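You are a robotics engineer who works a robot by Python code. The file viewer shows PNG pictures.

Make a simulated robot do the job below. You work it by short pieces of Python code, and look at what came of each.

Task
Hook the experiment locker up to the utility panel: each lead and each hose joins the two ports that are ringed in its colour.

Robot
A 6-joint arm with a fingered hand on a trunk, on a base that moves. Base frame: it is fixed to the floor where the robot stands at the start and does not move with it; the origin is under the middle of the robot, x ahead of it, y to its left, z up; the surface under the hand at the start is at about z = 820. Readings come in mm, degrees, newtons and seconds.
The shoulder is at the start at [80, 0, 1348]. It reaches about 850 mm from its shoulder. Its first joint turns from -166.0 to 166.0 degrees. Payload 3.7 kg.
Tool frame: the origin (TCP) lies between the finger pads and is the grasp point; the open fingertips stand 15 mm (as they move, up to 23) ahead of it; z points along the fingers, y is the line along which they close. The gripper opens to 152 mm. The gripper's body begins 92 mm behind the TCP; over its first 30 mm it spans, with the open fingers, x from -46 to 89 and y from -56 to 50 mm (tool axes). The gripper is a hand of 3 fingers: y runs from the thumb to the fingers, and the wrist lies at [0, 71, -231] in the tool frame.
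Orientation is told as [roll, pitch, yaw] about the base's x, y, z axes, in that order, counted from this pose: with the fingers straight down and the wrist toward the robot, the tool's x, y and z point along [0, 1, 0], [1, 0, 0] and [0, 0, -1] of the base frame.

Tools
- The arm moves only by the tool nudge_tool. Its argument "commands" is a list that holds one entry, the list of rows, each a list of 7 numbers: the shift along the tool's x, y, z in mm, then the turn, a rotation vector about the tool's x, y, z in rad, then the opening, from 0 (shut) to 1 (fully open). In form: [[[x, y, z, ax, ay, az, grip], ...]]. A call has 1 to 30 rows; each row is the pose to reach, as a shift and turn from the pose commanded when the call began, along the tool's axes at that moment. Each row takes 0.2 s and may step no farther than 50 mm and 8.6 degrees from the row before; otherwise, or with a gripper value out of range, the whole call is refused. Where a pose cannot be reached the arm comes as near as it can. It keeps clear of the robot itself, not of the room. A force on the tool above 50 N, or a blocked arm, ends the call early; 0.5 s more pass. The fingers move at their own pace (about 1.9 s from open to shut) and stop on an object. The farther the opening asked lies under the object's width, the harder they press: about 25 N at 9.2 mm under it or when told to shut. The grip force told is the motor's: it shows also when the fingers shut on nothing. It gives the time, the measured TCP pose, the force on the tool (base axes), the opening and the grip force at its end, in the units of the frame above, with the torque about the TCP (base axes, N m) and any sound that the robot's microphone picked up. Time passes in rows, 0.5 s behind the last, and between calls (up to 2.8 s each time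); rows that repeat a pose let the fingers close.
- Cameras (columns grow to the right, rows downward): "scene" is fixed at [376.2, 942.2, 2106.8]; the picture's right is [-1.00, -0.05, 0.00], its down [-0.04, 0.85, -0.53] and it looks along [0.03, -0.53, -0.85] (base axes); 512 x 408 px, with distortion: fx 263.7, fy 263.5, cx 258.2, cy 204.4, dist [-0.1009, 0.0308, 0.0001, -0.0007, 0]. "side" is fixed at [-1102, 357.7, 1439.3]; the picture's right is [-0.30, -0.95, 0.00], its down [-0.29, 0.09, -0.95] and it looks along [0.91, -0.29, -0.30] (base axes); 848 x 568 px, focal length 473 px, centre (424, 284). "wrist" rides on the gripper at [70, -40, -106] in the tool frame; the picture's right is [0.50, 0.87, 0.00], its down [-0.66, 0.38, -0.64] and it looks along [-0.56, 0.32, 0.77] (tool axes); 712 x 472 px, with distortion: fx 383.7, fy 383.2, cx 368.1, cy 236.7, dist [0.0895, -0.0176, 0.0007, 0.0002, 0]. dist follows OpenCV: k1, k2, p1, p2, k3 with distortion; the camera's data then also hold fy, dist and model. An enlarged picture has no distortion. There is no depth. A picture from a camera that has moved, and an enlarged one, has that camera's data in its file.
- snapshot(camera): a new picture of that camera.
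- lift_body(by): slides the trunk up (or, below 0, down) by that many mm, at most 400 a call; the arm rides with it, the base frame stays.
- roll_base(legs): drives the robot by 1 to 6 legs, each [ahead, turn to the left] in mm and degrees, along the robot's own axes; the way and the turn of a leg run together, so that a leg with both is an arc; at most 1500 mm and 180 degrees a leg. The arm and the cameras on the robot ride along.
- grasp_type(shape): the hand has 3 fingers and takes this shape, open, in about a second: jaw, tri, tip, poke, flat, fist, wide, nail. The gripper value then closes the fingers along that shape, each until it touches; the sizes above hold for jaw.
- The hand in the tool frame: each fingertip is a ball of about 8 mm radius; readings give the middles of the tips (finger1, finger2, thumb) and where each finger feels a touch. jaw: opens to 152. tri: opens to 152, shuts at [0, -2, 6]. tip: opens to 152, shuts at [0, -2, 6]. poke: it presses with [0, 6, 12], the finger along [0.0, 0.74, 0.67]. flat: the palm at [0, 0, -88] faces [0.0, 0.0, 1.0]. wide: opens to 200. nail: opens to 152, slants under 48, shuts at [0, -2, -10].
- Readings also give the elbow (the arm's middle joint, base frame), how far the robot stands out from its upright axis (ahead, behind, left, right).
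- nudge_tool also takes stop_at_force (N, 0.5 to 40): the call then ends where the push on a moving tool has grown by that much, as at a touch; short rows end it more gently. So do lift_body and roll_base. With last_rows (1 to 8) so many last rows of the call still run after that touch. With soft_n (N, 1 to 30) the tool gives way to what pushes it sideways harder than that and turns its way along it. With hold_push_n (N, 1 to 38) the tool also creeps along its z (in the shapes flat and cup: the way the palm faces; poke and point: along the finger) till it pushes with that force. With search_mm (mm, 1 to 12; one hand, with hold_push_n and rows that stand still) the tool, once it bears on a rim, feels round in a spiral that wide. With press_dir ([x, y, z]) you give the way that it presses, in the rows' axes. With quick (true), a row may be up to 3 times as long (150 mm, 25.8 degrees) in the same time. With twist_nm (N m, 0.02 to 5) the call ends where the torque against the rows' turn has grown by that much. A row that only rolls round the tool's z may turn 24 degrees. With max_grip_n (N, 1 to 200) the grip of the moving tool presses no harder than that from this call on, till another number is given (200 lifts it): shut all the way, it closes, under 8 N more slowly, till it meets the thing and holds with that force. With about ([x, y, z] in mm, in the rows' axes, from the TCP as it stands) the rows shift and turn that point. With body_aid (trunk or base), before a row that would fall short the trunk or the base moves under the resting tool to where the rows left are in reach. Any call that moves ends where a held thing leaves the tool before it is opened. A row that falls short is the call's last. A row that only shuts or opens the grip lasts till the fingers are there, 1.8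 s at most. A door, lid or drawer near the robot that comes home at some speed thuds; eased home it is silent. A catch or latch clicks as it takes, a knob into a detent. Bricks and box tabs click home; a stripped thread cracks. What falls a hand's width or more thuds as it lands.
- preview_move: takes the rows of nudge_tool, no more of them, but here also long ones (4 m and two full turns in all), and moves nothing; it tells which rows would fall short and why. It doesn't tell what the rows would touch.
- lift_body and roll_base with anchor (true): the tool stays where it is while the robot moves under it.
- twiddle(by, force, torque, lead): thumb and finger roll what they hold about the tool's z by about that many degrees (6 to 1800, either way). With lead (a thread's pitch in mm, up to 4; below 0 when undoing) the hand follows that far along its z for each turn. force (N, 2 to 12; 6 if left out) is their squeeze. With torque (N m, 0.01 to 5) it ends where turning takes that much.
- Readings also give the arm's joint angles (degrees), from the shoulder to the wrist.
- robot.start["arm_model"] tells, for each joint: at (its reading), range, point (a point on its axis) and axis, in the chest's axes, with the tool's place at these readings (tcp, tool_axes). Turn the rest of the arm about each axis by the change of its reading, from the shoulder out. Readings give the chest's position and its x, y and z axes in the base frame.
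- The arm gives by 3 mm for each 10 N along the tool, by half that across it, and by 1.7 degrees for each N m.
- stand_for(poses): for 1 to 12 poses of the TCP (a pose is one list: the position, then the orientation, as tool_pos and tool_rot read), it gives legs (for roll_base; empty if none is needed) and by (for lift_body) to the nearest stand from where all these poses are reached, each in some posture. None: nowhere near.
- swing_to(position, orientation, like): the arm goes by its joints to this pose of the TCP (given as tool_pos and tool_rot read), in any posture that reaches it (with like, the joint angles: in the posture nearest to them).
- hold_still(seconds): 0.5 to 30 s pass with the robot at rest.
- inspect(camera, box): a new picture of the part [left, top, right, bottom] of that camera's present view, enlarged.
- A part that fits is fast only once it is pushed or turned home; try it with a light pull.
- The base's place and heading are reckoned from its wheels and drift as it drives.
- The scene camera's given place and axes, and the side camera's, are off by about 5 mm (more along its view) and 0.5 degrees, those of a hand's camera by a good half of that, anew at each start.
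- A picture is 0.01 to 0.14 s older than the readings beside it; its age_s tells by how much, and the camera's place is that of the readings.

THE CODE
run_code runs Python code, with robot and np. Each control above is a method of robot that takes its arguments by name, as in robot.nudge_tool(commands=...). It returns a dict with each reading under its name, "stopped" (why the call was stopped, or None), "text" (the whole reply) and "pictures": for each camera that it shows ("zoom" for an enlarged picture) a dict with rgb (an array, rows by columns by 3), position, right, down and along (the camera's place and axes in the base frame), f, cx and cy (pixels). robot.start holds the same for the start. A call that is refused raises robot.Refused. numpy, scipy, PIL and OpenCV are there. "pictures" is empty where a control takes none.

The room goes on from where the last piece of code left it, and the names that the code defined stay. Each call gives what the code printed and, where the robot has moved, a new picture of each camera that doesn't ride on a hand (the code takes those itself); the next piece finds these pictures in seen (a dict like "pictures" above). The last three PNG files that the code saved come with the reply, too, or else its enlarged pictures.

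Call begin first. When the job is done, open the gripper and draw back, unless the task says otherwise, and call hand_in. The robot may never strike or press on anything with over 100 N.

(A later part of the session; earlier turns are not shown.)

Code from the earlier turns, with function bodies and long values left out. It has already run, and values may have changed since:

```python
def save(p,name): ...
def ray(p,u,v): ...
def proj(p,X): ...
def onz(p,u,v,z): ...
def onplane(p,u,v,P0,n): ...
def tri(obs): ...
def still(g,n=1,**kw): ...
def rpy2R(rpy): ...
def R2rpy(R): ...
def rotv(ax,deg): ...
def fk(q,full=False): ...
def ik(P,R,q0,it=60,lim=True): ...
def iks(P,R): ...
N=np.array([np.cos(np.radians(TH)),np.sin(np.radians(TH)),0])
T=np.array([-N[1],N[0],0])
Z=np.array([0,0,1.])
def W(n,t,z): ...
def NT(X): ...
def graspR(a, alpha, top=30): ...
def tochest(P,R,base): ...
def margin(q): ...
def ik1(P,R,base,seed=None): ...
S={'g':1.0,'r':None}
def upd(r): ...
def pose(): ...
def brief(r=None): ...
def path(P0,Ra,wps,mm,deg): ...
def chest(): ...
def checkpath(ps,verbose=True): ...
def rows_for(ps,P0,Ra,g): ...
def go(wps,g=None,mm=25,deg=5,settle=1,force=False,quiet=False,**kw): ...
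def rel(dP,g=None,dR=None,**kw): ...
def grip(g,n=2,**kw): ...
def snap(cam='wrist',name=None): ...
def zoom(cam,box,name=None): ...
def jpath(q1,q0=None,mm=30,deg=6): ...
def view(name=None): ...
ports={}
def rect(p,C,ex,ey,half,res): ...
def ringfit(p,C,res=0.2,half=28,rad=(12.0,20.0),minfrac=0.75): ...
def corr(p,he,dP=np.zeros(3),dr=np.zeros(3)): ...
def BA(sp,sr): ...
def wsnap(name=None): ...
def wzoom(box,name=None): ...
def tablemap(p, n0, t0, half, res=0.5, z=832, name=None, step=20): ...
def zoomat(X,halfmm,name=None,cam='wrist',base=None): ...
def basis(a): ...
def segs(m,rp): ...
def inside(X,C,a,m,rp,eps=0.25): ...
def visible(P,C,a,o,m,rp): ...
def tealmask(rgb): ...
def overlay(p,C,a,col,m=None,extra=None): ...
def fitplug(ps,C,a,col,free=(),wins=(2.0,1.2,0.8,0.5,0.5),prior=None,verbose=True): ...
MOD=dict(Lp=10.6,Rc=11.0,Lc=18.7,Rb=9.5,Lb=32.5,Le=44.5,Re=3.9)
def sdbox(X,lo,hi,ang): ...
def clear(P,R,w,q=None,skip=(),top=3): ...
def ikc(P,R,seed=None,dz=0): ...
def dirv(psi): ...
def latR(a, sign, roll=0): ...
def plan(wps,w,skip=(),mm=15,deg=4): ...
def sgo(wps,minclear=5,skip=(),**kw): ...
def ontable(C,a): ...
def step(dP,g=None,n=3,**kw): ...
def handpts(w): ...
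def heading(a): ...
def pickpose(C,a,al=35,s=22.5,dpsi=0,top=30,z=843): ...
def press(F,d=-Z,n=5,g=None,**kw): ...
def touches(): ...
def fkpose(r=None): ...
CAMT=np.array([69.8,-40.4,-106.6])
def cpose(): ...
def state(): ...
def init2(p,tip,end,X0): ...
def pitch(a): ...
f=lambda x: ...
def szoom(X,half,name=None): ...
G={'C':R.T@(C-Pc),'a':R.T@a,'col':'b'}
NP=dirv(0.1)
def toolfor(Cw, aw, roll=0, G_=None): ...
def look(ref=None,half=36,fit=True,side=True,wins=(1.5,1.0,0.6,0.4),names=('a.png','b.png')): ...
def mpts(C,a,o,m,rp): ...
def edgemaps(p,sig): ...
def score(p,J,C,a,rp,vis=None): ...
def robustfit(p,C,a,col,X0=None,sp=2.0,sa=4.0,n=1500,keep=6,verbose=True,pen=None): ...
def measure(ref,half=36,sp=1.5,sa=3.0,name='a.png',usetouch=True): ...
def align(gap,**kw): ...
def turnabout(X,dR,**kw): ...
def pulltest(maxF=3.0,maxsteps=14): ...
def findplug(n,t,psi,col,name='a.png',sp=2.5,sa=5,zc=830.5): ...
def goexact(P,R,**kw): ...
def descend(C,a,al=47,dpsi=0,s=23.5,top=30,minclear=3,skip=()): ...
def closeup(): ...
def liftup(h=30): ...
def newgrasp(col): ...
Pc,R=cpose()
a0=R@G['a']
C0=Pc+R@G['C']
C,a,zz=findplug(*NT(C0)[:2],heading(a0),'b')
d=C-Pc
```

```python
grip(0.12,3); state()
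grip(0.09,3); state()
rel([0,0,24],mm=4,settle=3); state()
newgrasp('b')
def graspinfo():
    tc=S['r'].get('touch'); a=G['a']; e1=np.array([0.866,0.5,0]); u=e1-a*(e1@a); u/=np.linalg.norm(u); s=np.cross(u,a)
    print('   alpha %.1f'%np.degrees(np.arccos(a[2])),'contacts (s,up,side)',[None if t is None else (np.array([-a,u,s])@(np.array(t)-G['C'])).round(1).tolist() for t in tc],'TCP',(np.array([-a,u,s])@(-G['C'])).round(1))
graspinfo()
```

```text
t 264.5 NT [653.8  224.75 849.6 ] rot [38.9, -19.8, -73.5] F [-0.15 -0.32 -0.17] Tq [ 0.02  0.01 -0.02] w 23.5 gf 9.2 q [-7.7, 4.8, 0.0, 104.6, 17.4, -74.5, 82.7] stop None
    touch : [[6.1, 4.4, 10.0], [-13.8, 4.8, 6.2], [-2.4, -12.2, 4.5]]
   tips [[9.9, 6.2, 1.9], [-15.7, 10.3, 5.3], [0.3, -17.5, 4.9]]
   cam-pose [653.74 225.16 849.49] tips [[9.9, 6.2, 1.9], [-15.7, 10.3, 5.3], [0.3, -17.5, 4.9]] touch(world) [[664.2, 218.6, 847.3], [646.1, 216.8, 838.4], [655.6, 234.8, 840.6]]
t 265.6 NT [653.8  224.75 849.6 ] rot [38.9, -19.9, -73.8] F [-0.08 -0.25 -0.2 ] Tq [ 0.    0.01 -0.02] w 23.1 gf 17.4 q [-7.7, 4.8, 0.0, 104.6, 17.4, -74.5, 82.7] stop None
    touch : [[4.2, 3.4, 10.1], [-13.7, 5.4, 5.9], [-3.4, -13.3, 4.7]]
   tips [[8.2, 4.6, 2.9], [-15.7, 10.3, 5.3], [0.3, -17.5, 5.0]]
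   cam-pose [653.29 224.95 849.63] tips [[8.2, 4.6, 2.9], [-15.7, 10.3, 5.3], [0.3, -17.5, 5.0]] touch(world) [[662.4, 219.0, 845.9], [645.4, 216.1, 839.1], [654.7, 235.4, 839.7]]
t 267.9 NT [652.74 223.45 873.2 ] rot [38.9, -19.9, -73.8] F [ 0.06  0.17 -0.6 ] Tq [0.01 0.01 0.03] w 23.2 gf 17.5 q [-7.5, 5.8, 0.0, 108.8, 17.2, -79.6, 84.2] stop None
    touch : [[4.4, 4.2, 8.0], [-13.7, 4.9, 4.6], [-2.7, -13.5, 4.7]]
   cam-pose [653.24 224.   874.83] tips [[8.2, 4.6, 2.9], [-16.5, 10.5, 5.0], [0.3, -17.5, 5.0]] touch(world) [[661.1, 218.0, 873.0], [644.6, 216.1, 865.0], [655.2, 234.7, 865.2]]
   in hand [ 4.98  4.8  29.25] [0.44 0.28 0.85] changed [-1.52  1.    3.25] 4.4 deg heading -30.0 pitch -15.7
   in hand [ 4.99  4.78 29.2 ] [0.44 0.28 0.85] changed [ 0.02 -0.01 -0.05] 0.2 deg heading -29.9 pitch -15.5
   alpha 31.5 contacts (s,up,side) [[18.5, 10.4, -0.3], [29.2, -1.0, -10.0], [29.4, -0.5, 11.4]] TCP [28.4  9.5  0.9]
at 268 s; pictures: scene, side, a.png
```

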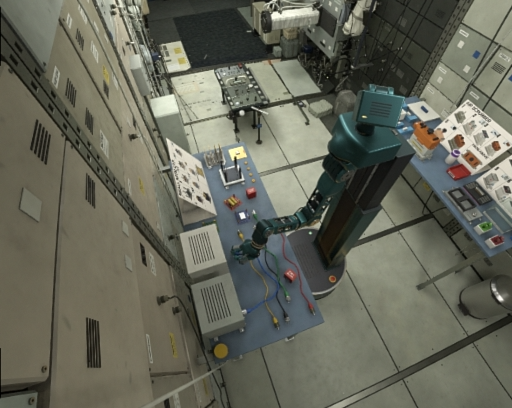

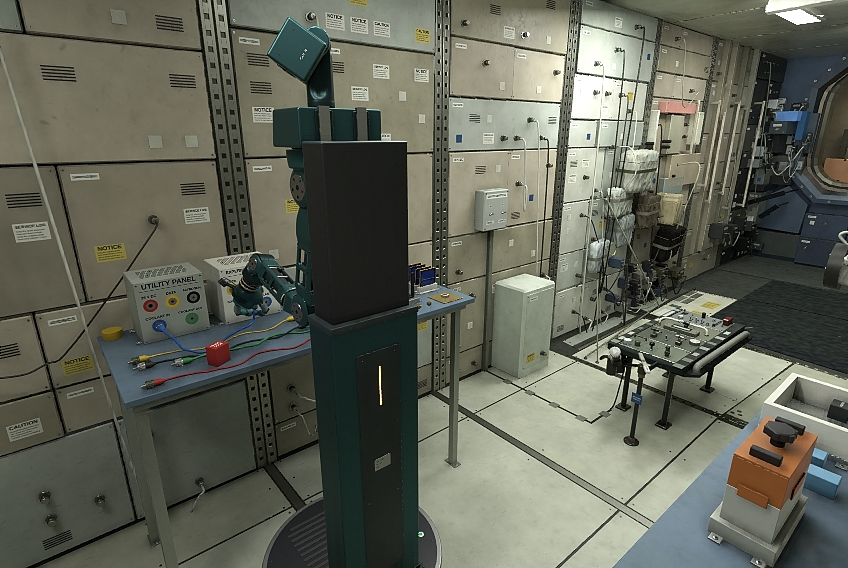

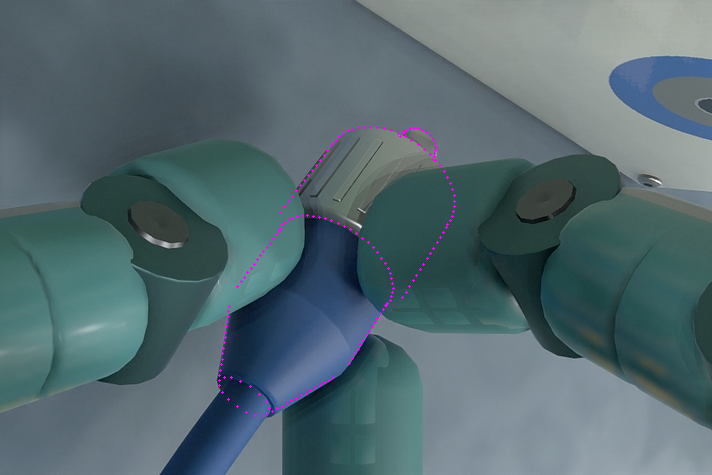

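```python
def approach(ref,via=(),gap=40,mm=10,minclear=3,**kw):
    P2,R2=toolfor(ports[ref]-gap*NP+2*Z,NP); Pf,Rf=toolfor(ports[ref]-2*NP,NP)
    wps=list(via)+[(P2,R2)]
    e,out=plan(wps+[(Pf,Rf)],8,skip=(ref[0],))
    e2,out2=plan(wps,8)
    if e>2 or min(out[0][0],out2[0][0])<minclear: raise RuntimeError('plan rejected')
    r=go(wps,mm=mm,deg=3,settle=3,**kw); return r
def lineup(ref):
    measure(ref); align(20); measure(ref); align(13.2); measure(ref); graspinfo()
approach('Lb',via=[toolfor(W(655,195,872),dirv(-15))])
lineup('Lb'); zoomat(G['Cw'],45,'b.png',cam='scene');
```

```text
path: rows 13 margin 25.3 err 0.0 end q [ 17.   6.   0. 102.  44. -87.  28.]
  clearance [(36.4, 'table', 'f22', 0), (60.2, 'radio', 'f20', 9), (65.5, 'comp', 'f21', 12), (69.0, 'U', 'cam', 0)]
path: rows 10 margin 25.3 err 0.0 end q [ 20.  -0.   0. 109.  45. -90.  28.]
  clearance [(34.0, 'L', 'f11', 0), (36.4, 'table', 'f22', 0), (60.2, 'radio', 'f20', 9), (69.0, 'U', 'cam', 0)]
t 271.8 NT [642.68 162.26 882.8 ] rot [54.8, -24.5, -49.6] F [ 0.12  0.16 -0.48] Tq [-0.01  0.   -0.03] w 23.2 gf 17.5 q [19.4, 0.2, 0.0, 108.3, 44.9, -89.3, 27.5] stop None
    touch : [[4.4, 3.1, 6.7], [-13.5, 4.8, 5.3], [-3.4, -12.6, 4.3]]
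   in hand [ 3.96  5.24 29.98] [0.44 0.3  0.85] changed [-1.04  0.45  0.77] 1.5 deg heading -1.0 pitch 0.4
   ring off [-0.    0.07  0.72] radii [12.3  20.25] frac 1.00
   tip-hole (n,t,z) [-28.     0.58   1.1 ] collar gap 38.6
t 273.7 NT [661.88 160.12 882.3 ] rot [54.9, -24.4, -48.8] F [ 0.13  0.15 -0.45] Tq [ 0.03 -0.02 -0.08] w 22.5 gf 16.7 q [19.0, 3.5, 0.0, 104.3, 45.1, -89.0, 26.7] stop None
    touch : [[3.8, 3.9, 6.7], [-13.3, 5.1, 5.3], [-3.6, -13.5, 4.3]]
   in hand [ 3.8  5.5 29.8] [0.43 0.31 0.85] changed [-0.16  0.26 -0.18] 0.3 deg heading -0.4 pitch 0.2
   ring off [-0.    1.35  1.71] radii [12.17 19.96] frac 0.73
   tip-hole (n,t,z) [-8.07 -1.59 -0.88] collar gap 18.7
t 275.2 NT [666.82 160.6  883.8 ] rot [54.1, -24.4, -47.6] F [-0.02 -0.   -0.52] Tq [-0.01  0.   -0.01] w 22.6 gf 17.6 q [18.5, 4.9, 0.0, 103.4, 44.8, -90.1, 27.1] stop None
    touch : [[3.9, 3.6, 7.7], [-13.8, 4.5, 5.3], [-3.0, -13.3, 3.6]]
   in hand [ 3.63  5.6  29.85] [0.43 0.31 0.85] changed [-0.18  0.11  0.05] 0.2 deg heading 0.5 pitch -0.3
   ring off [ 0.   -0.17 -1.69] radii [12.42 20.36] frac 0.64
   tip-hole (n,t,z) [-4.55  1.44  2.08] collar gap 15.1
   alpha 32.1 contacts (s,up,side) [[19.3, 11.1, 0.6], [28.7, -0.5, -9.2], [30.9, 1.4, 11.5]] TCP [28.6 10.8  1.3]
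at 275 s; pictures: scene, side, a.png, b.png
```

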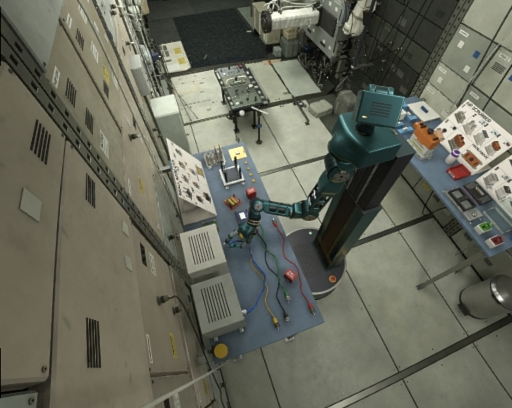

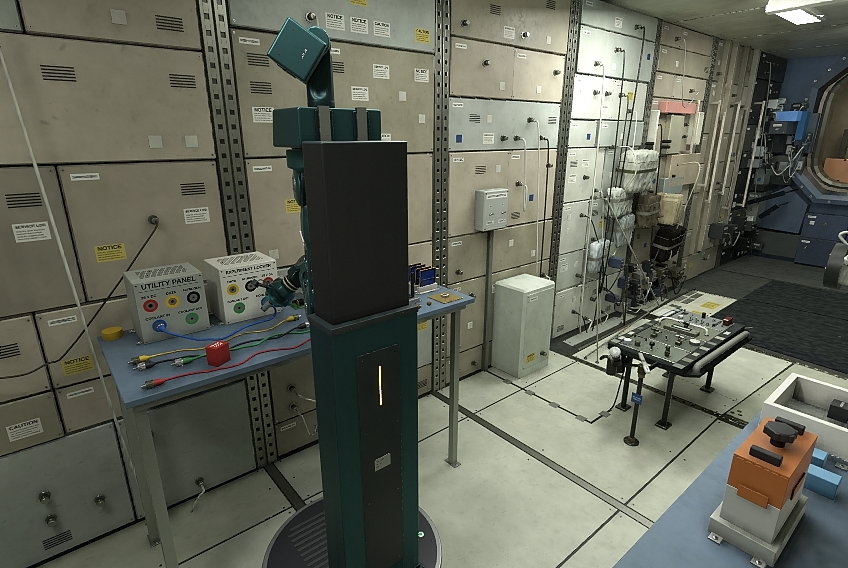

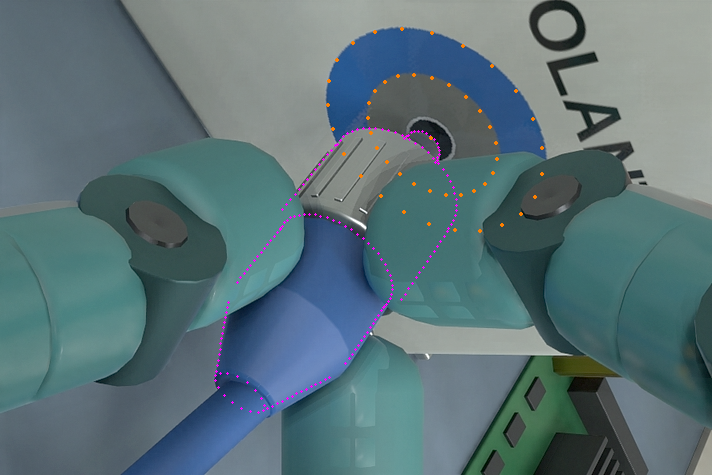

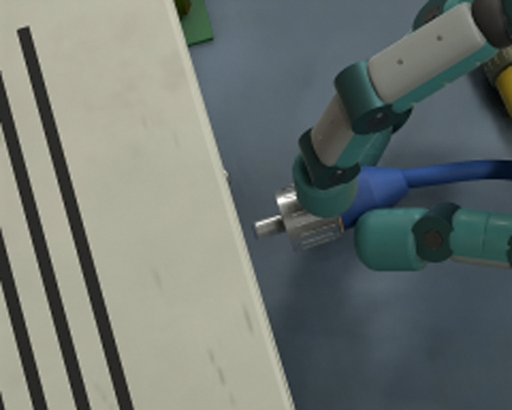

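```python
def hole(ref,pw=None):
    pw=pw or wsnap(); H=ports[ref].copy(); zr=zoomat(H,24,base=pw); fr=0
    o=ringfit(zr,H,res=0.12,minfrac=0.3)
    if o is None: return None,0
    H=onplane(zr,*o[0],H,NP); cam=zr['position']; H=cam+(H-cam)*20.0/o[1][1]
    return H,o
def measure(ref,half=36,sp=1.5,sa=3.0,name='a.png',usetouch=True):
    P,R=pose(); pw=wsnap(); Pc=np.array(snap('wrist')['position'])-R@CAMT
    zw=zoomat(Pc+R@(G['C']-12*G['a']),half,base=pw)
    tc=S['r'].get('touch'); X0=None
    if usetouch and tc and tc[1] is not None and tc[2] is not None: X0=Pc+R@np.mean(tc[1:],0)
    C,a=robustfit(zw,Pc+R@G['C'],R@G['a'],G['col'],X0,sp=sp,sa=sa,n=600,keep=4,verbose=False)
    dC=R.T@(C-Pc)-G['C']; da=np.degrees(np.arccos(min(1,(R.T@a)@G['a']))); G['C'],G['a']=R.T@(C-Pc),R.T@a
    print('   in hand',G['C'],G['a'].round(3),'changed',dC,'%.1f deg'%da,'heading %.1f pitch %.1f'%(heading(a),pitch(a)))
    ex=None;H=None
    if ref is not None:
        H,o=hole(ref,pw)
        if H is None: print('   ring not found'); H=ports[ref]
        else: print('   ring off',NT(H-ports[ref]),'radii',o[1],'frac %.2f'%o[2])
        th=np.linspace(0,2*np.pi,24,endpoint=False)[:,None]; ex=np.vstack([H+r_*(np.cos(th)*T+np.sin(th)*Z) for r_ in (12,20)]+[H[None]])
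        print('   tip-hole (n,t,z)',NT(C+MOD['Lp']*a-H),'collar gap %.1f'%((H-C)@NP))
    overlay(zw,C,a,G['col'],extra=ex).save(name)
    G.update(Cw=C,aw=a,H=H,Pc=Pc,zw=zw); return C,a,H
def pushin(forces=(5,8,11,13,15),n=6):
    n0=G['Pc']@NP; gap0=(G['H']-G['Cw'])@NP
    for F in forces:
        P,R=pose(); r=upd(robot.nudge_tool(commands=[[[0,0,0,0,0,0,S['g']]]*n],hold_push_n=F,press_dir=[float(x) for x in R.T@NP]))
        gap=gap0-(cpose()[0]@NP-n0)
        print('   push',F,'F',NT(r['mean force']),'gap~%.1f'%gap,'gf',r['grip_force'],'heard',r.get('heard'),r['stopped'] or '')
        if r.get('heard') or r['stopped']: return True
        if F>=8 and gap>9: print('   not entering'); return False
    return False
measure('Lb'); 
if np.linalg.norm(NT(G['Cw']+MOD['Lp']*G['aw']-G['H'])[1:])>0.6: align(12.5); measure('Lb')
```

```text
in hand [ 3.62  5.57 29.86] [0.43 0.31 0.85] changed [-0.01 -0.03  0.  ] 0.1 deg heading 0.5 pitch -0.4
   ring off [-2.27  0.93  0.42] radii [12.45 20.41] frac 0.62
   tip-hole (n,t,z) [-2.28  0.38 -0.07] collar gap 12.9
at 275 s; pictures: a.png
```

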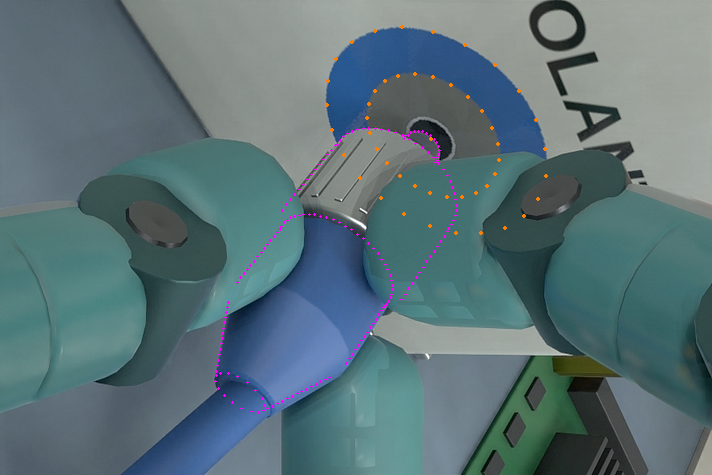

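```python
rel(2*NP,mm=1,settle=1,quiet=True)
ok=pushin(); state()
zoomat(ports['Lb']-20*NP,45,'b.png',cam='scene'); zoomat(ports['Lb']-15*NP,36,'a.png')
```

```text
push 5 F [-3.55  0.32 -0.04] gap~7.4 gf 25.1 heard None 
   push 8 F [-7.25 -0.09  0.89] gap~7.1 gf 25.4 heard None 
   push 11 F [-9.82 -0.06  1.18] gap~6.9 gf 24.7 heard None 
   push 13 F [-12.26  -0.31   0.68] gap~6.8 gf 25.0 heard None 
   push 15 F [-14.39  -0.16   1.14] gap~7.0 gf 24.8 heard None 
   cam-pose [671.89 162.36 885.02] tips [[9.5, 4.7, 2.2], [-16.5, 8.7, 3.9], [-0.3, -16.8, 4.0]] touch(world) [[683.9, 161.2, 885.3], [671.7, 150.8, 873.9], [670.4, 172.3, 876.4]]
at 285 s; pictures: scene, side, b.png, a.png
```

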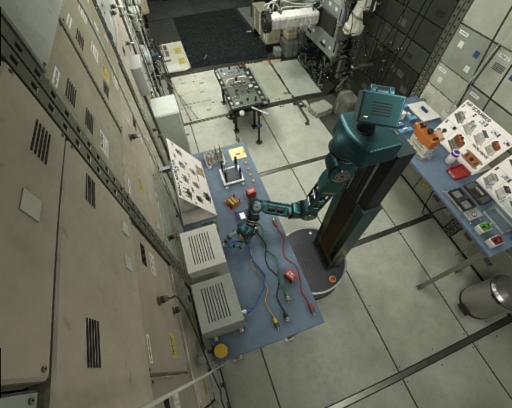

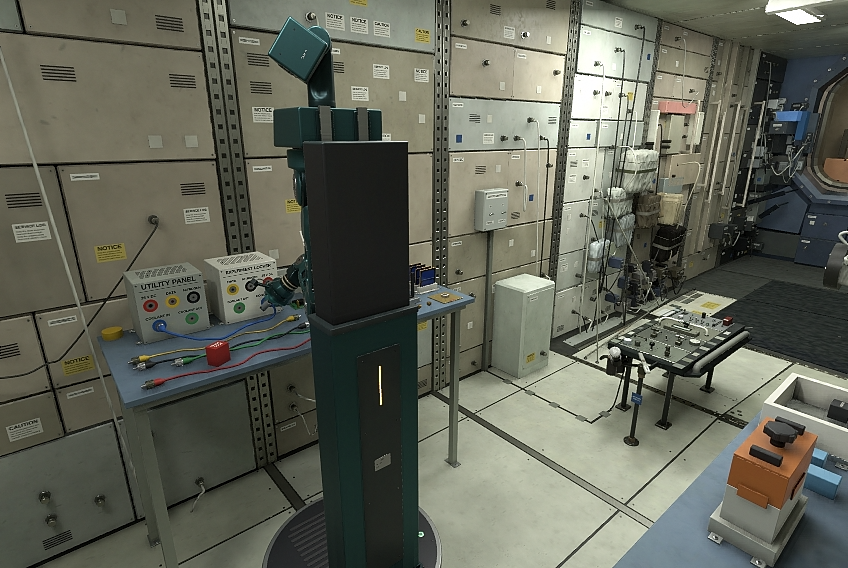

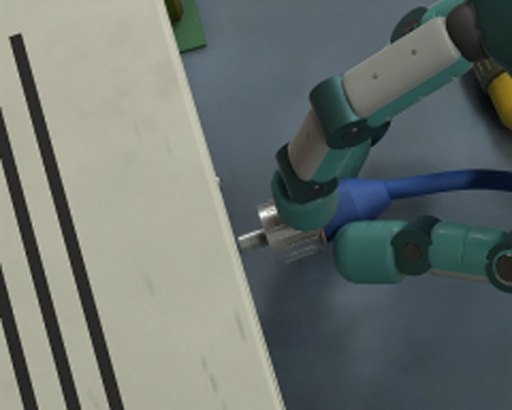

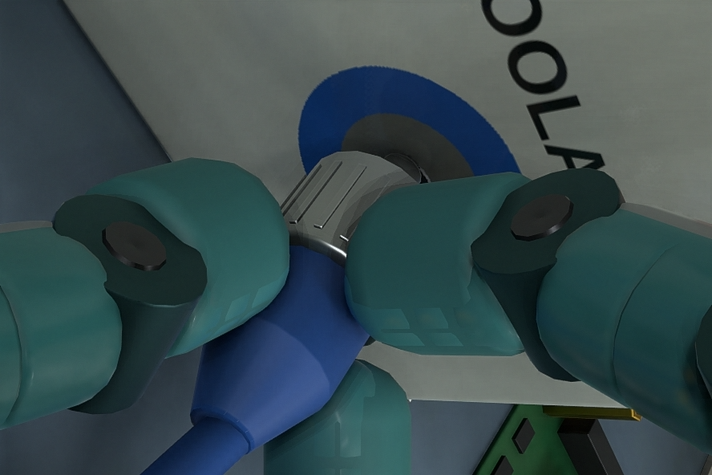

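```python
press(3,d=NP,n=8)
measure('Lb',sp=1.2,sa=2.5); graspinfo()
zoomat(ports['Lb']-6*NP,16,'b.png')
```

```text
t 287.0 NT [672.39 161.58 883.7 ] rot [54.1, -24.4, -47.7] F [-5.25  0.06  0.4 ] Tq [ 0.02  0.   -0.04] w 23.8 gf 24.9 q [18.1, 5.7, 0.0, 102.3, 44.7, -89.7, 27.1] stop None
    touch : [[5.4, 4.0, 8.7], [-14.1, 5.3, 5.2], [-1.7, -13.2, 3.0]]
   in hand [ 3.05  4.66 29.11] [0.39 0.3  0.87] changed [-0.57 -0.91 -0.75] 2.8 deg heading -0.3 pitch -3.1
   ring off [-0.79  1.27  2.03] radii [12.35 20.15] frac 0.56
   tip-hole (n,t,z) [ 1.29  0.94 -1.57] collar gap 9.3
   alpha 29.4 contacts (s,up,side) [[17.1, 11.5, 0.3], [27.3, -1.4, -10.8], [29.9, 1.7, 11.2]] TCP [27.9  9.9  0.4]
at 287 s; pictures: scene, side, a.png, b.png
```

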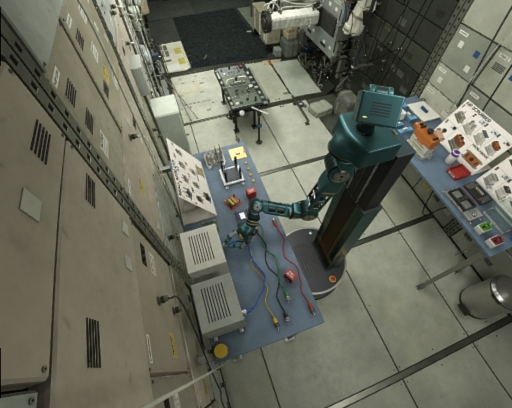

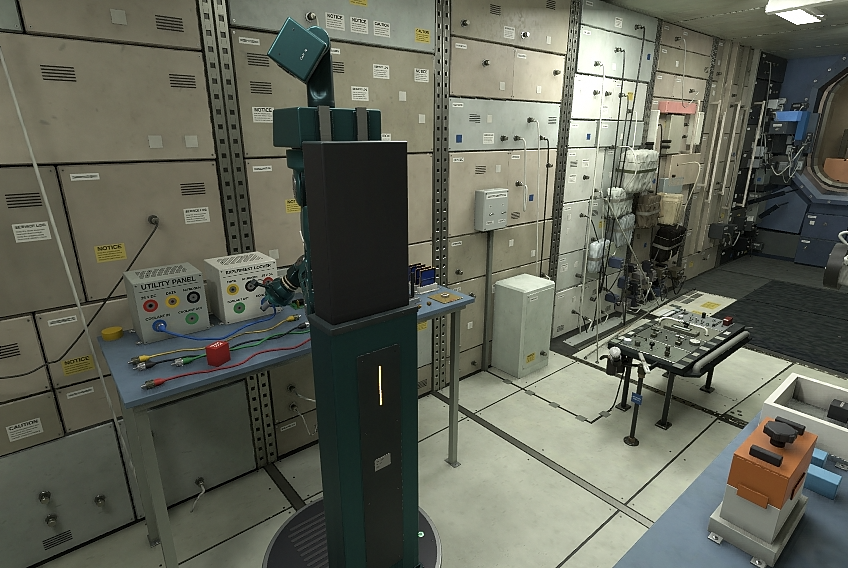

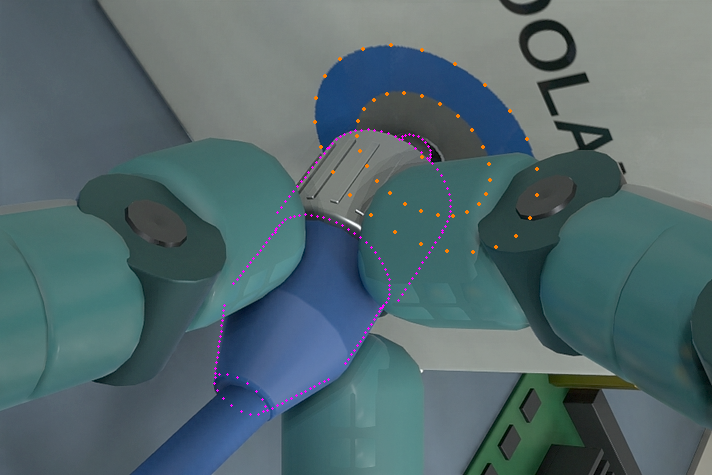

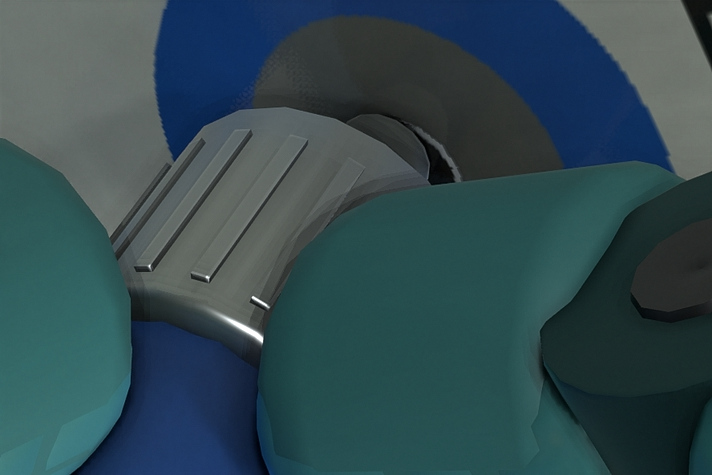

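```python
rel(-4*NP,mm=1,settle=3); measure('Lb',sp=1.0,sa=2)
align(12.0); measure('Lb',sp=1.0,sa=2); zoomat(ports['Lb']-6*NP,16,'b.png')
```

```text
t 289.1 NT [669.2  162.23 884.3 ] rot [54.1, -24.4, -47.7] F [-0.23  0.36 -0.45] Tq [-0.01 -0.05 -0.04] w 24.3 gf 17.8 q [18.3, 5.2, 0.0, 103.0, 44.7, -89.9, 27.2] stop None
    touch : [[4.0, 4.9, 6.6], [-13.7, 4.5, 4.7], [-2.4, -12.8, 3.3]]
   in hand [ 3.54  5.29 29.54] [0.42 0.32 0.85] changed [0.48 0.63 0.43] 2.4 deg heading -0.5 pitch -0.8
   ring off [-0.96  1.14  0.44] radii [12.27 20.17] frac 0.62
   tip-hole (n,t,z) [-1.39  0.81 -0.16] collar gap 12.0
t 290.9 NT [668.69 160.71 883.9 ] rot [54.9, -24.3, -47.5] F [-0.1   0.36 -0.43] Tq [ 0.    0.   -0.02] w 24.3 gf 17.8 q [18.8, 5.0, 0.0, 102.6, 45.5, -89.7, 25.9] stop None
    touch : [[4.5, 2.8, 7.0], [-14.0, 5.1, 5.8], [-3.4, -12.7, 4.2]]
   in hand [ 3.03  5.28 29.55] [0.42 0.32 0.85] changed [-0.51 -0.01  0.01] 0.2 deg heading 0.2 pitch -0.3
   ring off [ 0.06 -0.88  0.99] radii [12.13 19.99] frac 0.68
   tip-hole (n,t,z) [-1.53  0.46  0.14] collar gap 12.1
at 291 s; pictures: scene, side, a.png, b.png
```

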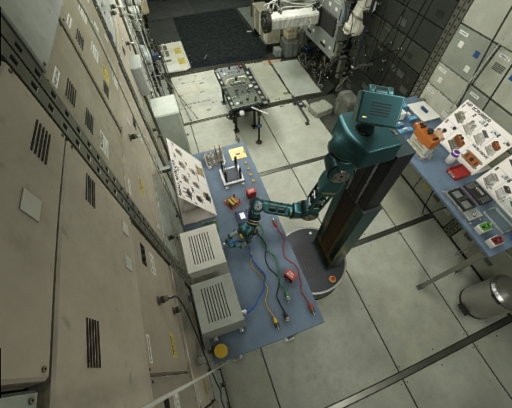

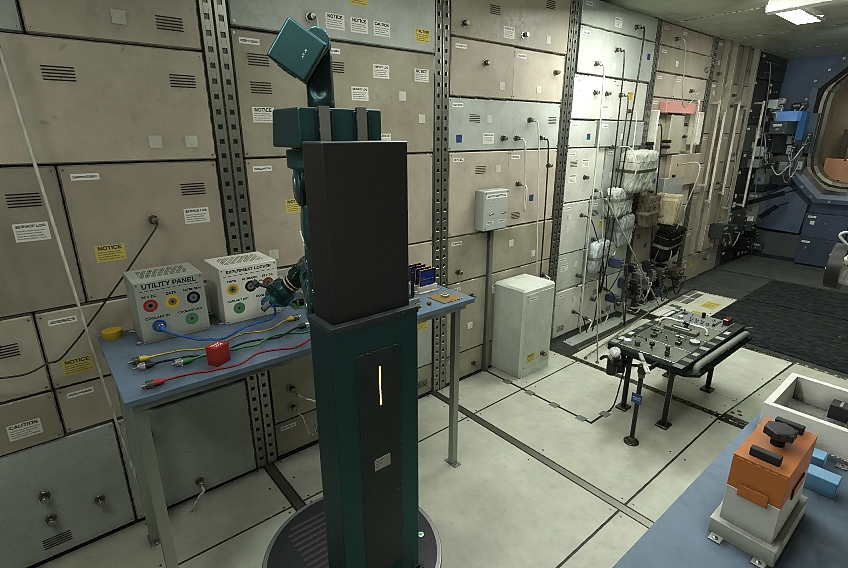

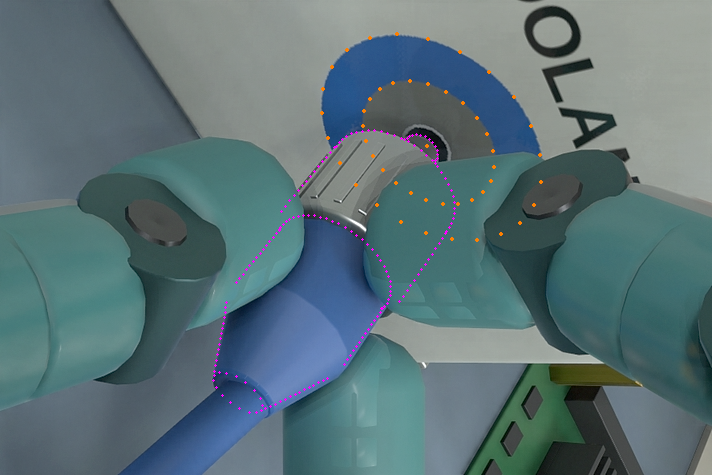

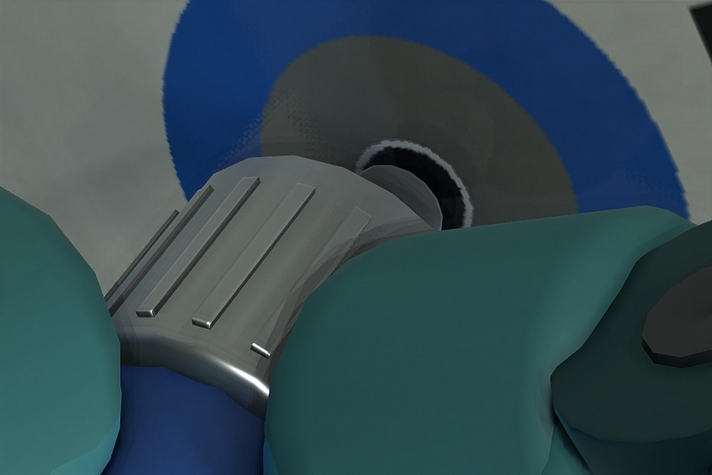

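```python
r=step(-0.5*T+0.5*Z); 
n0=G['Pc']@NP; gap0=(G['H']-G['Cw'])@NP
for i in range(8):
    r=step(0.8*NP); print('   F',NT(r['mean force']),'gap~%.1f'%(gap0-(cpose()[0]@NP-n0)),'gf',r['grip_force'])
    if np.array(r['mean force'])@NP<-4: break
measure('Lb',sp=1.0,sa=2); zoomat(ports['Lb']-6*NP,16,'b.png')
```

```text
F [-0.05  0.51 -0.15] gap~11.9 gf 17.8
   F [ 0.02  0.51 -0.23] gap~11.5 gf 17.0
   F [ 0.15 -0.15 -0.44] gap~9.9 gf 17.6
   F [-0.99  0.81 -1.03] gap~8.5 gf 17.5
   F [-1.41  0.98 -0.81] gap~8.2 gf 17.5
   F [-1.71  0.83 -0.36] gap~8.3 gf 21.0
   F [-2.02  0.98  0.01] gap~8.1 gf 17.2
   F [-3.13  0.15  0.33] gap~7.1 gf 25.1
   in hand [ 1.56  4.54 29.64] [0.36 0.3  0.88] changed [-1.47 -0.74  0.09] 4.0 deg heading -0.8 pitch -4.0
   ring off [-1.12  0.51  1.28] radii [12.39 20.21] frac 0.61
   tip-hole (n,t,z) [ 3.9  -1.17 -2.1 ] collar gap 6.7
at 301 s; pictures: scene, side, a.png, b.png
```

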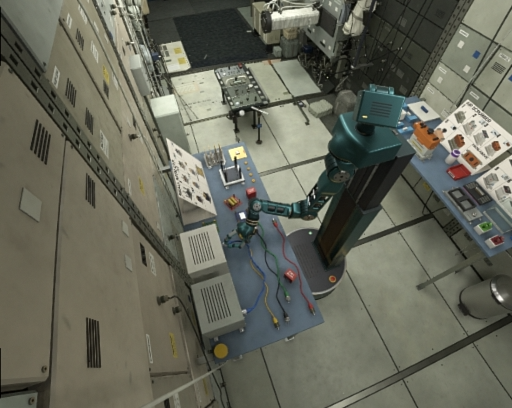

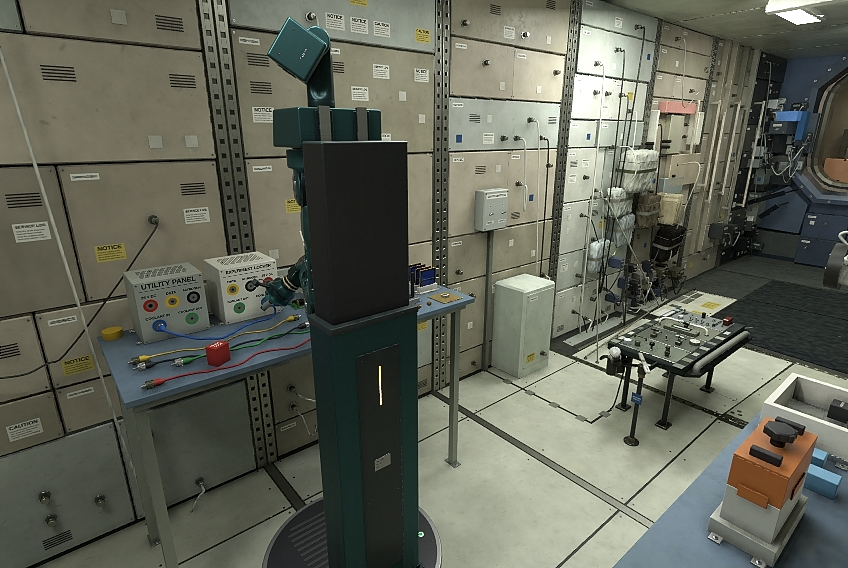

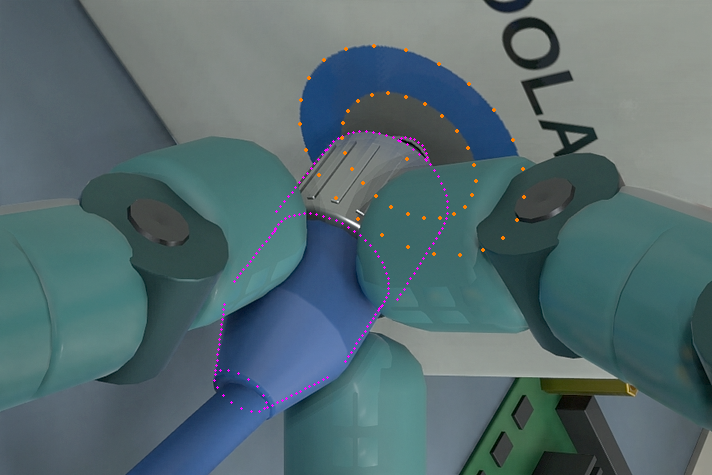

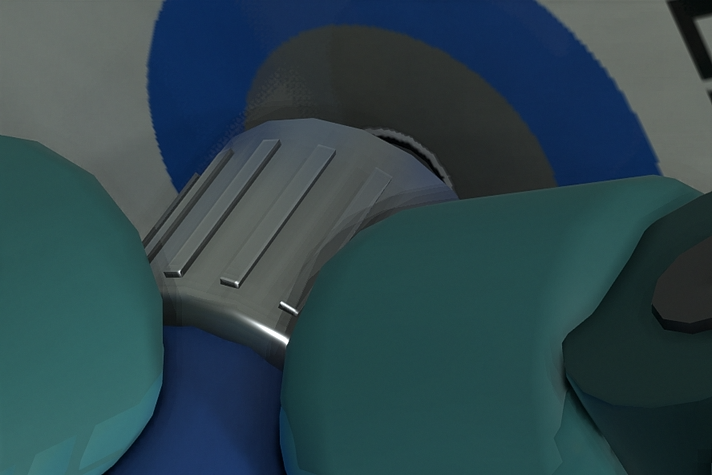

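```python
ok=pushin(forces=(7,10,12,14,16,18)); state()
zoomat(ports['Lb']-20*NP,45,'b.png',cam='scene'); zoomat(ports['Lb']-15*NP,36,'a.png')
```

```text
push 7 F [-5.1   0.52  1.32] gap~5.9 gf 24.8 heard None 
   push 10 F [-8.    0.41  1.22] gap~3.6 gf 25.0 heard None 
   push 12 F [-11.2    0.49   1.07] gap~2.8 gf 25.0 heard None 
   push 14 F [-12.93   0.56   0.7 ] gap~1.9 gf 24.8 heard None 
   push 16 F [-14.98   0.99   1.32] gap~0.9 gf 25.1 heard None 
   push 18 F [-14.77   0.44   1.9 ] gap~-2.2 gf 25.2 heard snap 
   cam-pose [683.47 159.99 884.74] tips [[6.9, 4.0, 1.4], [-16.1, 9.0, 3.7], [0.5, -16.8, 4.1]] touch(world) [[694.1, 159.1, 883.7], [682.9, 148.7, 874.8], [681.1, 169.4, 874.7]]
at 311 s; pictures: scene, side, b.png, a.png
```

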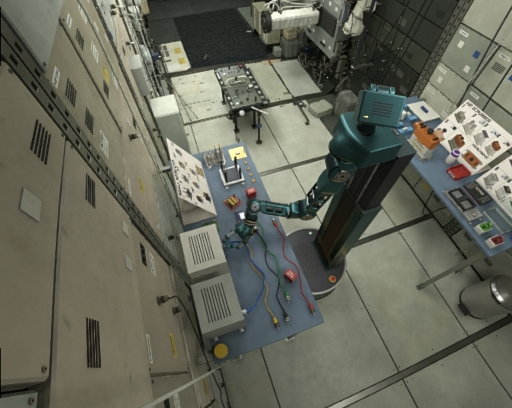

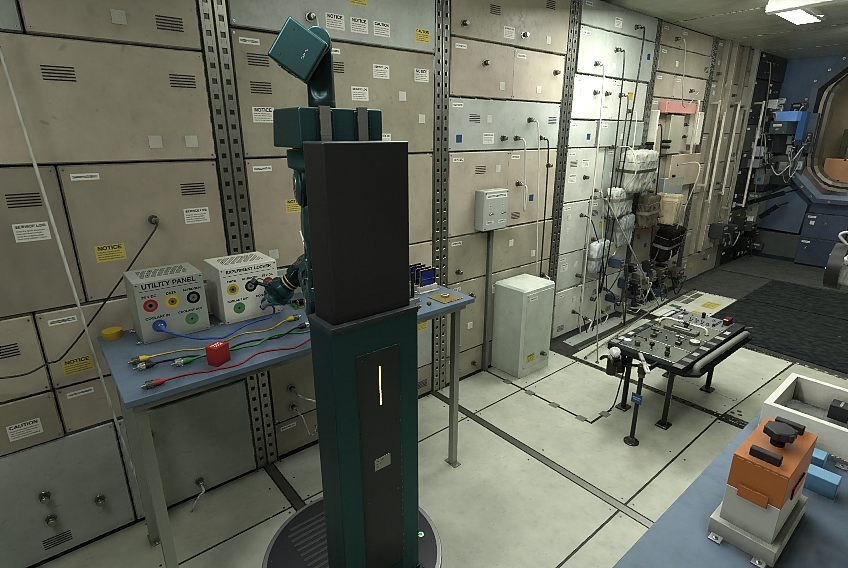

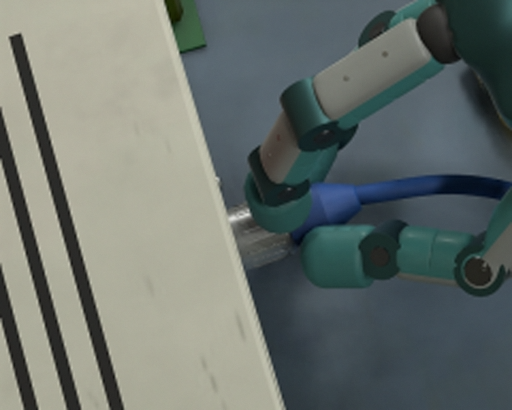

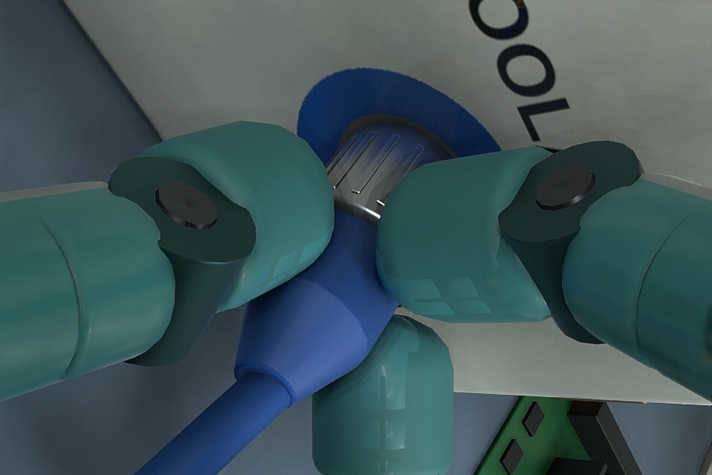

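```python
def release():
    r=step(0.8*NP,g=0.15); r=step(-1.5*NP,g=0.18); r=step(-4*NP+1*Z,g=0.215); brief()
    r=step(-4*NP+2*Z,g=0.25); brief()
    r=rel(-10*NP+8*Z,mm=4,settle=1,stop_at_force=6)
    if r['stopped']: raise RuntimeError('touched on the way out')
    rel(-25*NP+45*Z,mm=8,settle=1)
pulltest(); release(); grip(0.8)
sgo([(W(560,130,985),graspR(dirv(-15),45,0))],settle=2)
p=wsnap('a.png'); tablemap(p,500,130,(180,150),0.35,z=827,name='b.png'); zoomat(W(497,200,825),55,'c.png');
```

```text
pull: F [-10.41   0.28   0.63] n 683.7  
   pull: F [-6.81  0.68 -0.32] n 683.4  
   pull: F [-2.72  1.63 -0.8 ] n 682.8  
   pull: F [ 0.6  -0.01  1.42] n 680.4  
   pull: F [ 2.43 -0.09  1.18] n 680.4  
   pull: F [ 4.35 -0.59  0.76] n 680.4  
t 321.1 NT [674.54 159.42 884.7 ] rot [55.1, -24.3, -47.3] F [-0.26  0.3  -0.25] Tq [ 0.02 -0.01 -0.02] w 31.4 gf 0.1 q [18.8, 6.2, 0.0, 101.5, 45.6, -89.8, 25.6] stop None
t 321.8 NT [671.55 161.38 887.  ] rot [55.1, -24.3, -47.3] F [-0.26 -0.08 -0.05] Tq [ 0.01 -0.05  0.04] w 38.3 gf 0.0 q [19.0, 5.6, 0.0, 102.6, 45.7, -90.3, 25.9] stop None
t 323.1 NT [661.17 159.97 895.3 ] rot [55.1, -24.3, -47.3] F [ 0.35 -1.   -1.  ] Tq [-0.01  0.02  0.04] w 38.3 gf 0.0 q [19.5, 4.3, 0.0, 106.0, 45.9, -92.2, 27.1] stop None
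t 324.8 NT [635.67 160.13 939.3 ] rot [55.1, -24.3, -47.3] F [ 0.78 -0.21 -0.1 ] Tq [-0.    0.02  0.01] w 38.3 gf 0.0 q [21.3, 2.9, 0.0, 118.0, 47.4, -100.5, 33.6] stop None
t 326.6 NT [636.18 160.04 938.9 ] rot [55.1, -24.3, -47.3] F [-0.03 -0.03 -0.06] Tq [-0.01 -0.01 -0.01] w 120.4 gf 0.0 q [21.3, 2.9, 0.0, 117.8, 47.3, -100.5, 33.6] stop None
   tips [[59.7, 33.8, 6.9], [-58.8, 34.0, 6.6], [0.1, -68.9, 6.3]]
path: rows 12 margin 5.3 err 0.0 end q [ 24.  -4.   0. 142.  47. -97.  87.]
  clearance [(31.4, 'L', 'f12', 0), (64.5, 'radio', 'f22', 1), (80.1, 'table', 'f22', 0)]
t 329.1 NT [559.75 131.06 983.9 ] rot [45.3, -0.3, -83.3] F [-0.25 -0.21  0.08] Tq [-0.02 -0.   -0.02] w 120.4 gf 0.1 q [23.7, -4.4, 0.0, 141.3, 46.3, -95.7, 86.1] stop None
at 329 s; pictures: scene, side, a.png, b.png, c.png
```

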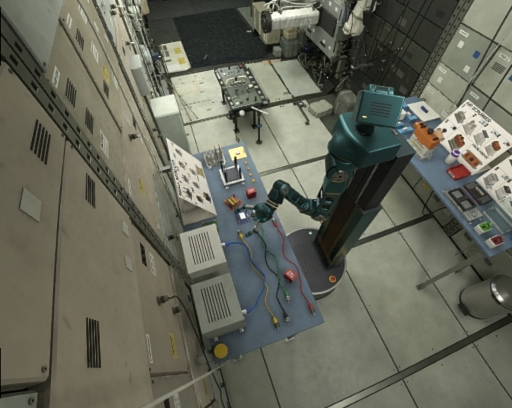

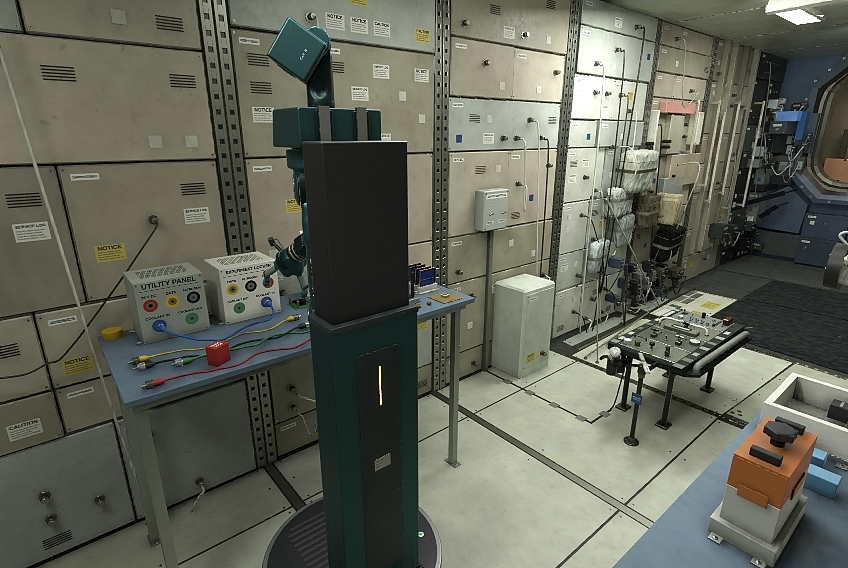

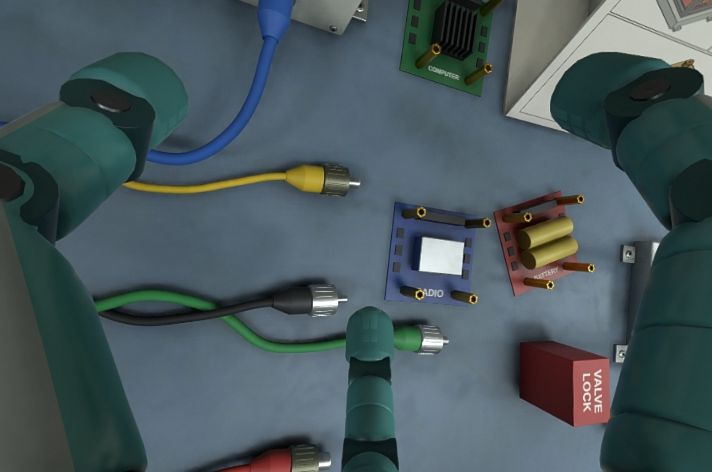

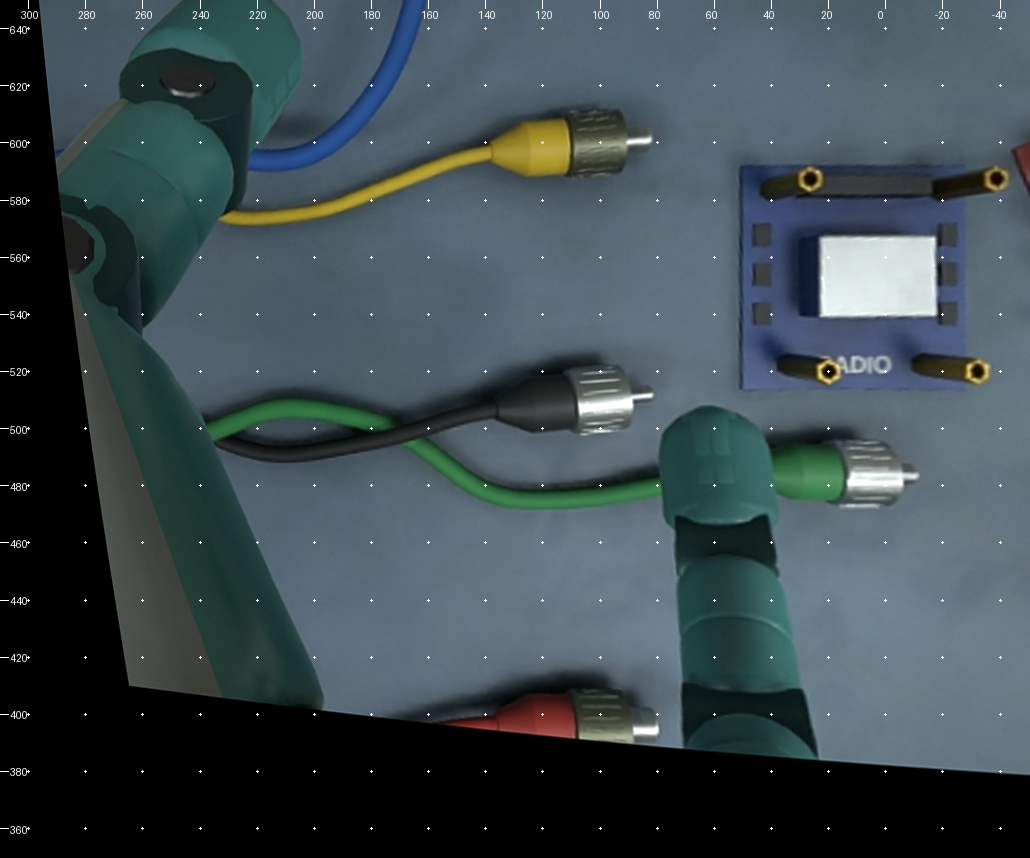

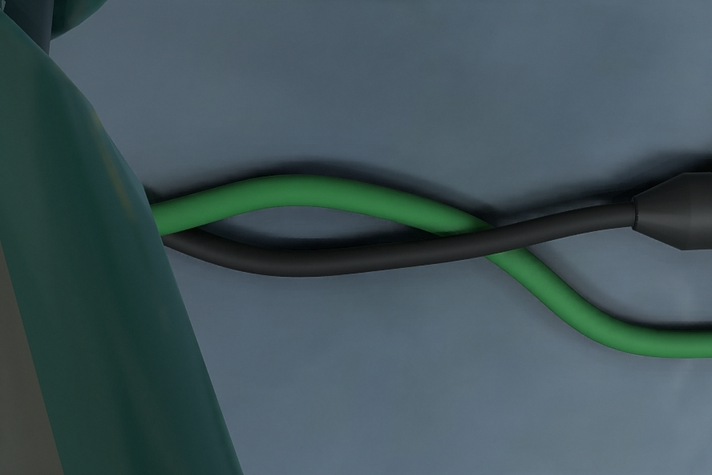

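```python
for nm_,P in (('blackR',W(514,114,838)),('blackR target',W(432,118,838)),('greenL',W(494,492,838)),('greenL target',W(472,568,838))):
  for al in (78,85):
    R=graspR(N,al,-30); q,e=ikc(P,R,[0,10,0,110,30,-80,130]); print(nm_,al,np.round(q),round(e,1),clear(P,R,32,q))
Ck,ak,zz=findplug(510.5,90.5,-85,'k')
```

```text
blackR 78 [  30.   -1.    0.  116.   47. -100.  100.] 0.0 [(-0.6, 'table', 'f22'), (11.0, 'radio', 'f11'), (101.6, 'batt', 'f10')]
blackR 85 [  27.    3.    0.  113.   44. -104.  106.] 0.0 [(2.7, 'table', 'f22'), (10.4, 'radio', 'f11'), (100.2, 'L', 'cam')]
blackR target 78 [  40.  -13.    0.  127.   50. -107.   93.] 0.0 [(-0.6, 'table', 'f22'), (55.1, 'radio', 'f11'), (126.6, 'batt', 'f10')]
blackR target 85 [  36.   -9.    0.  126.   46. -111.  101.] 0.0 [(2.7, 'table', 'f22'), (50.8, 'radio', 'f11'), (123.4, 'batt', 'f10')]
greenL 78 [-48.   6.   0. 108.   2. -66. 163.] 0.0 [(-0.6, 'table', 'f22'), (30.8, 'cube', 'f21'), (134.9, 'U', 'cam')]
greenL 85 [-45.   9.   0. 105.   8. -72. 162.] 0.0 [(2.7, 'table', 'f22'), (30.5, 'cube', 'f21'), (119.7, 'U', 'cam')]
greenL target 78 [-58.  13.   0.  98.  -6. -64. 172.] 7.6 [(-0.6, 'table', 'f22'), (73.6, 'cube', 'f10'), (157.2, 'U', 'cam')]
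greenL target 85 [-55.  16.   0.  95.   1. -69. 172.] 2.0 [(2.7, 'table', 'f22'), (76.4, 'cube', 'f10'), (142.0, 'U', 'cam')]
plug k [511.54  93.15 829.88] heading -84.8 pitch -2.8
at 329 s; pictures: a.png
```

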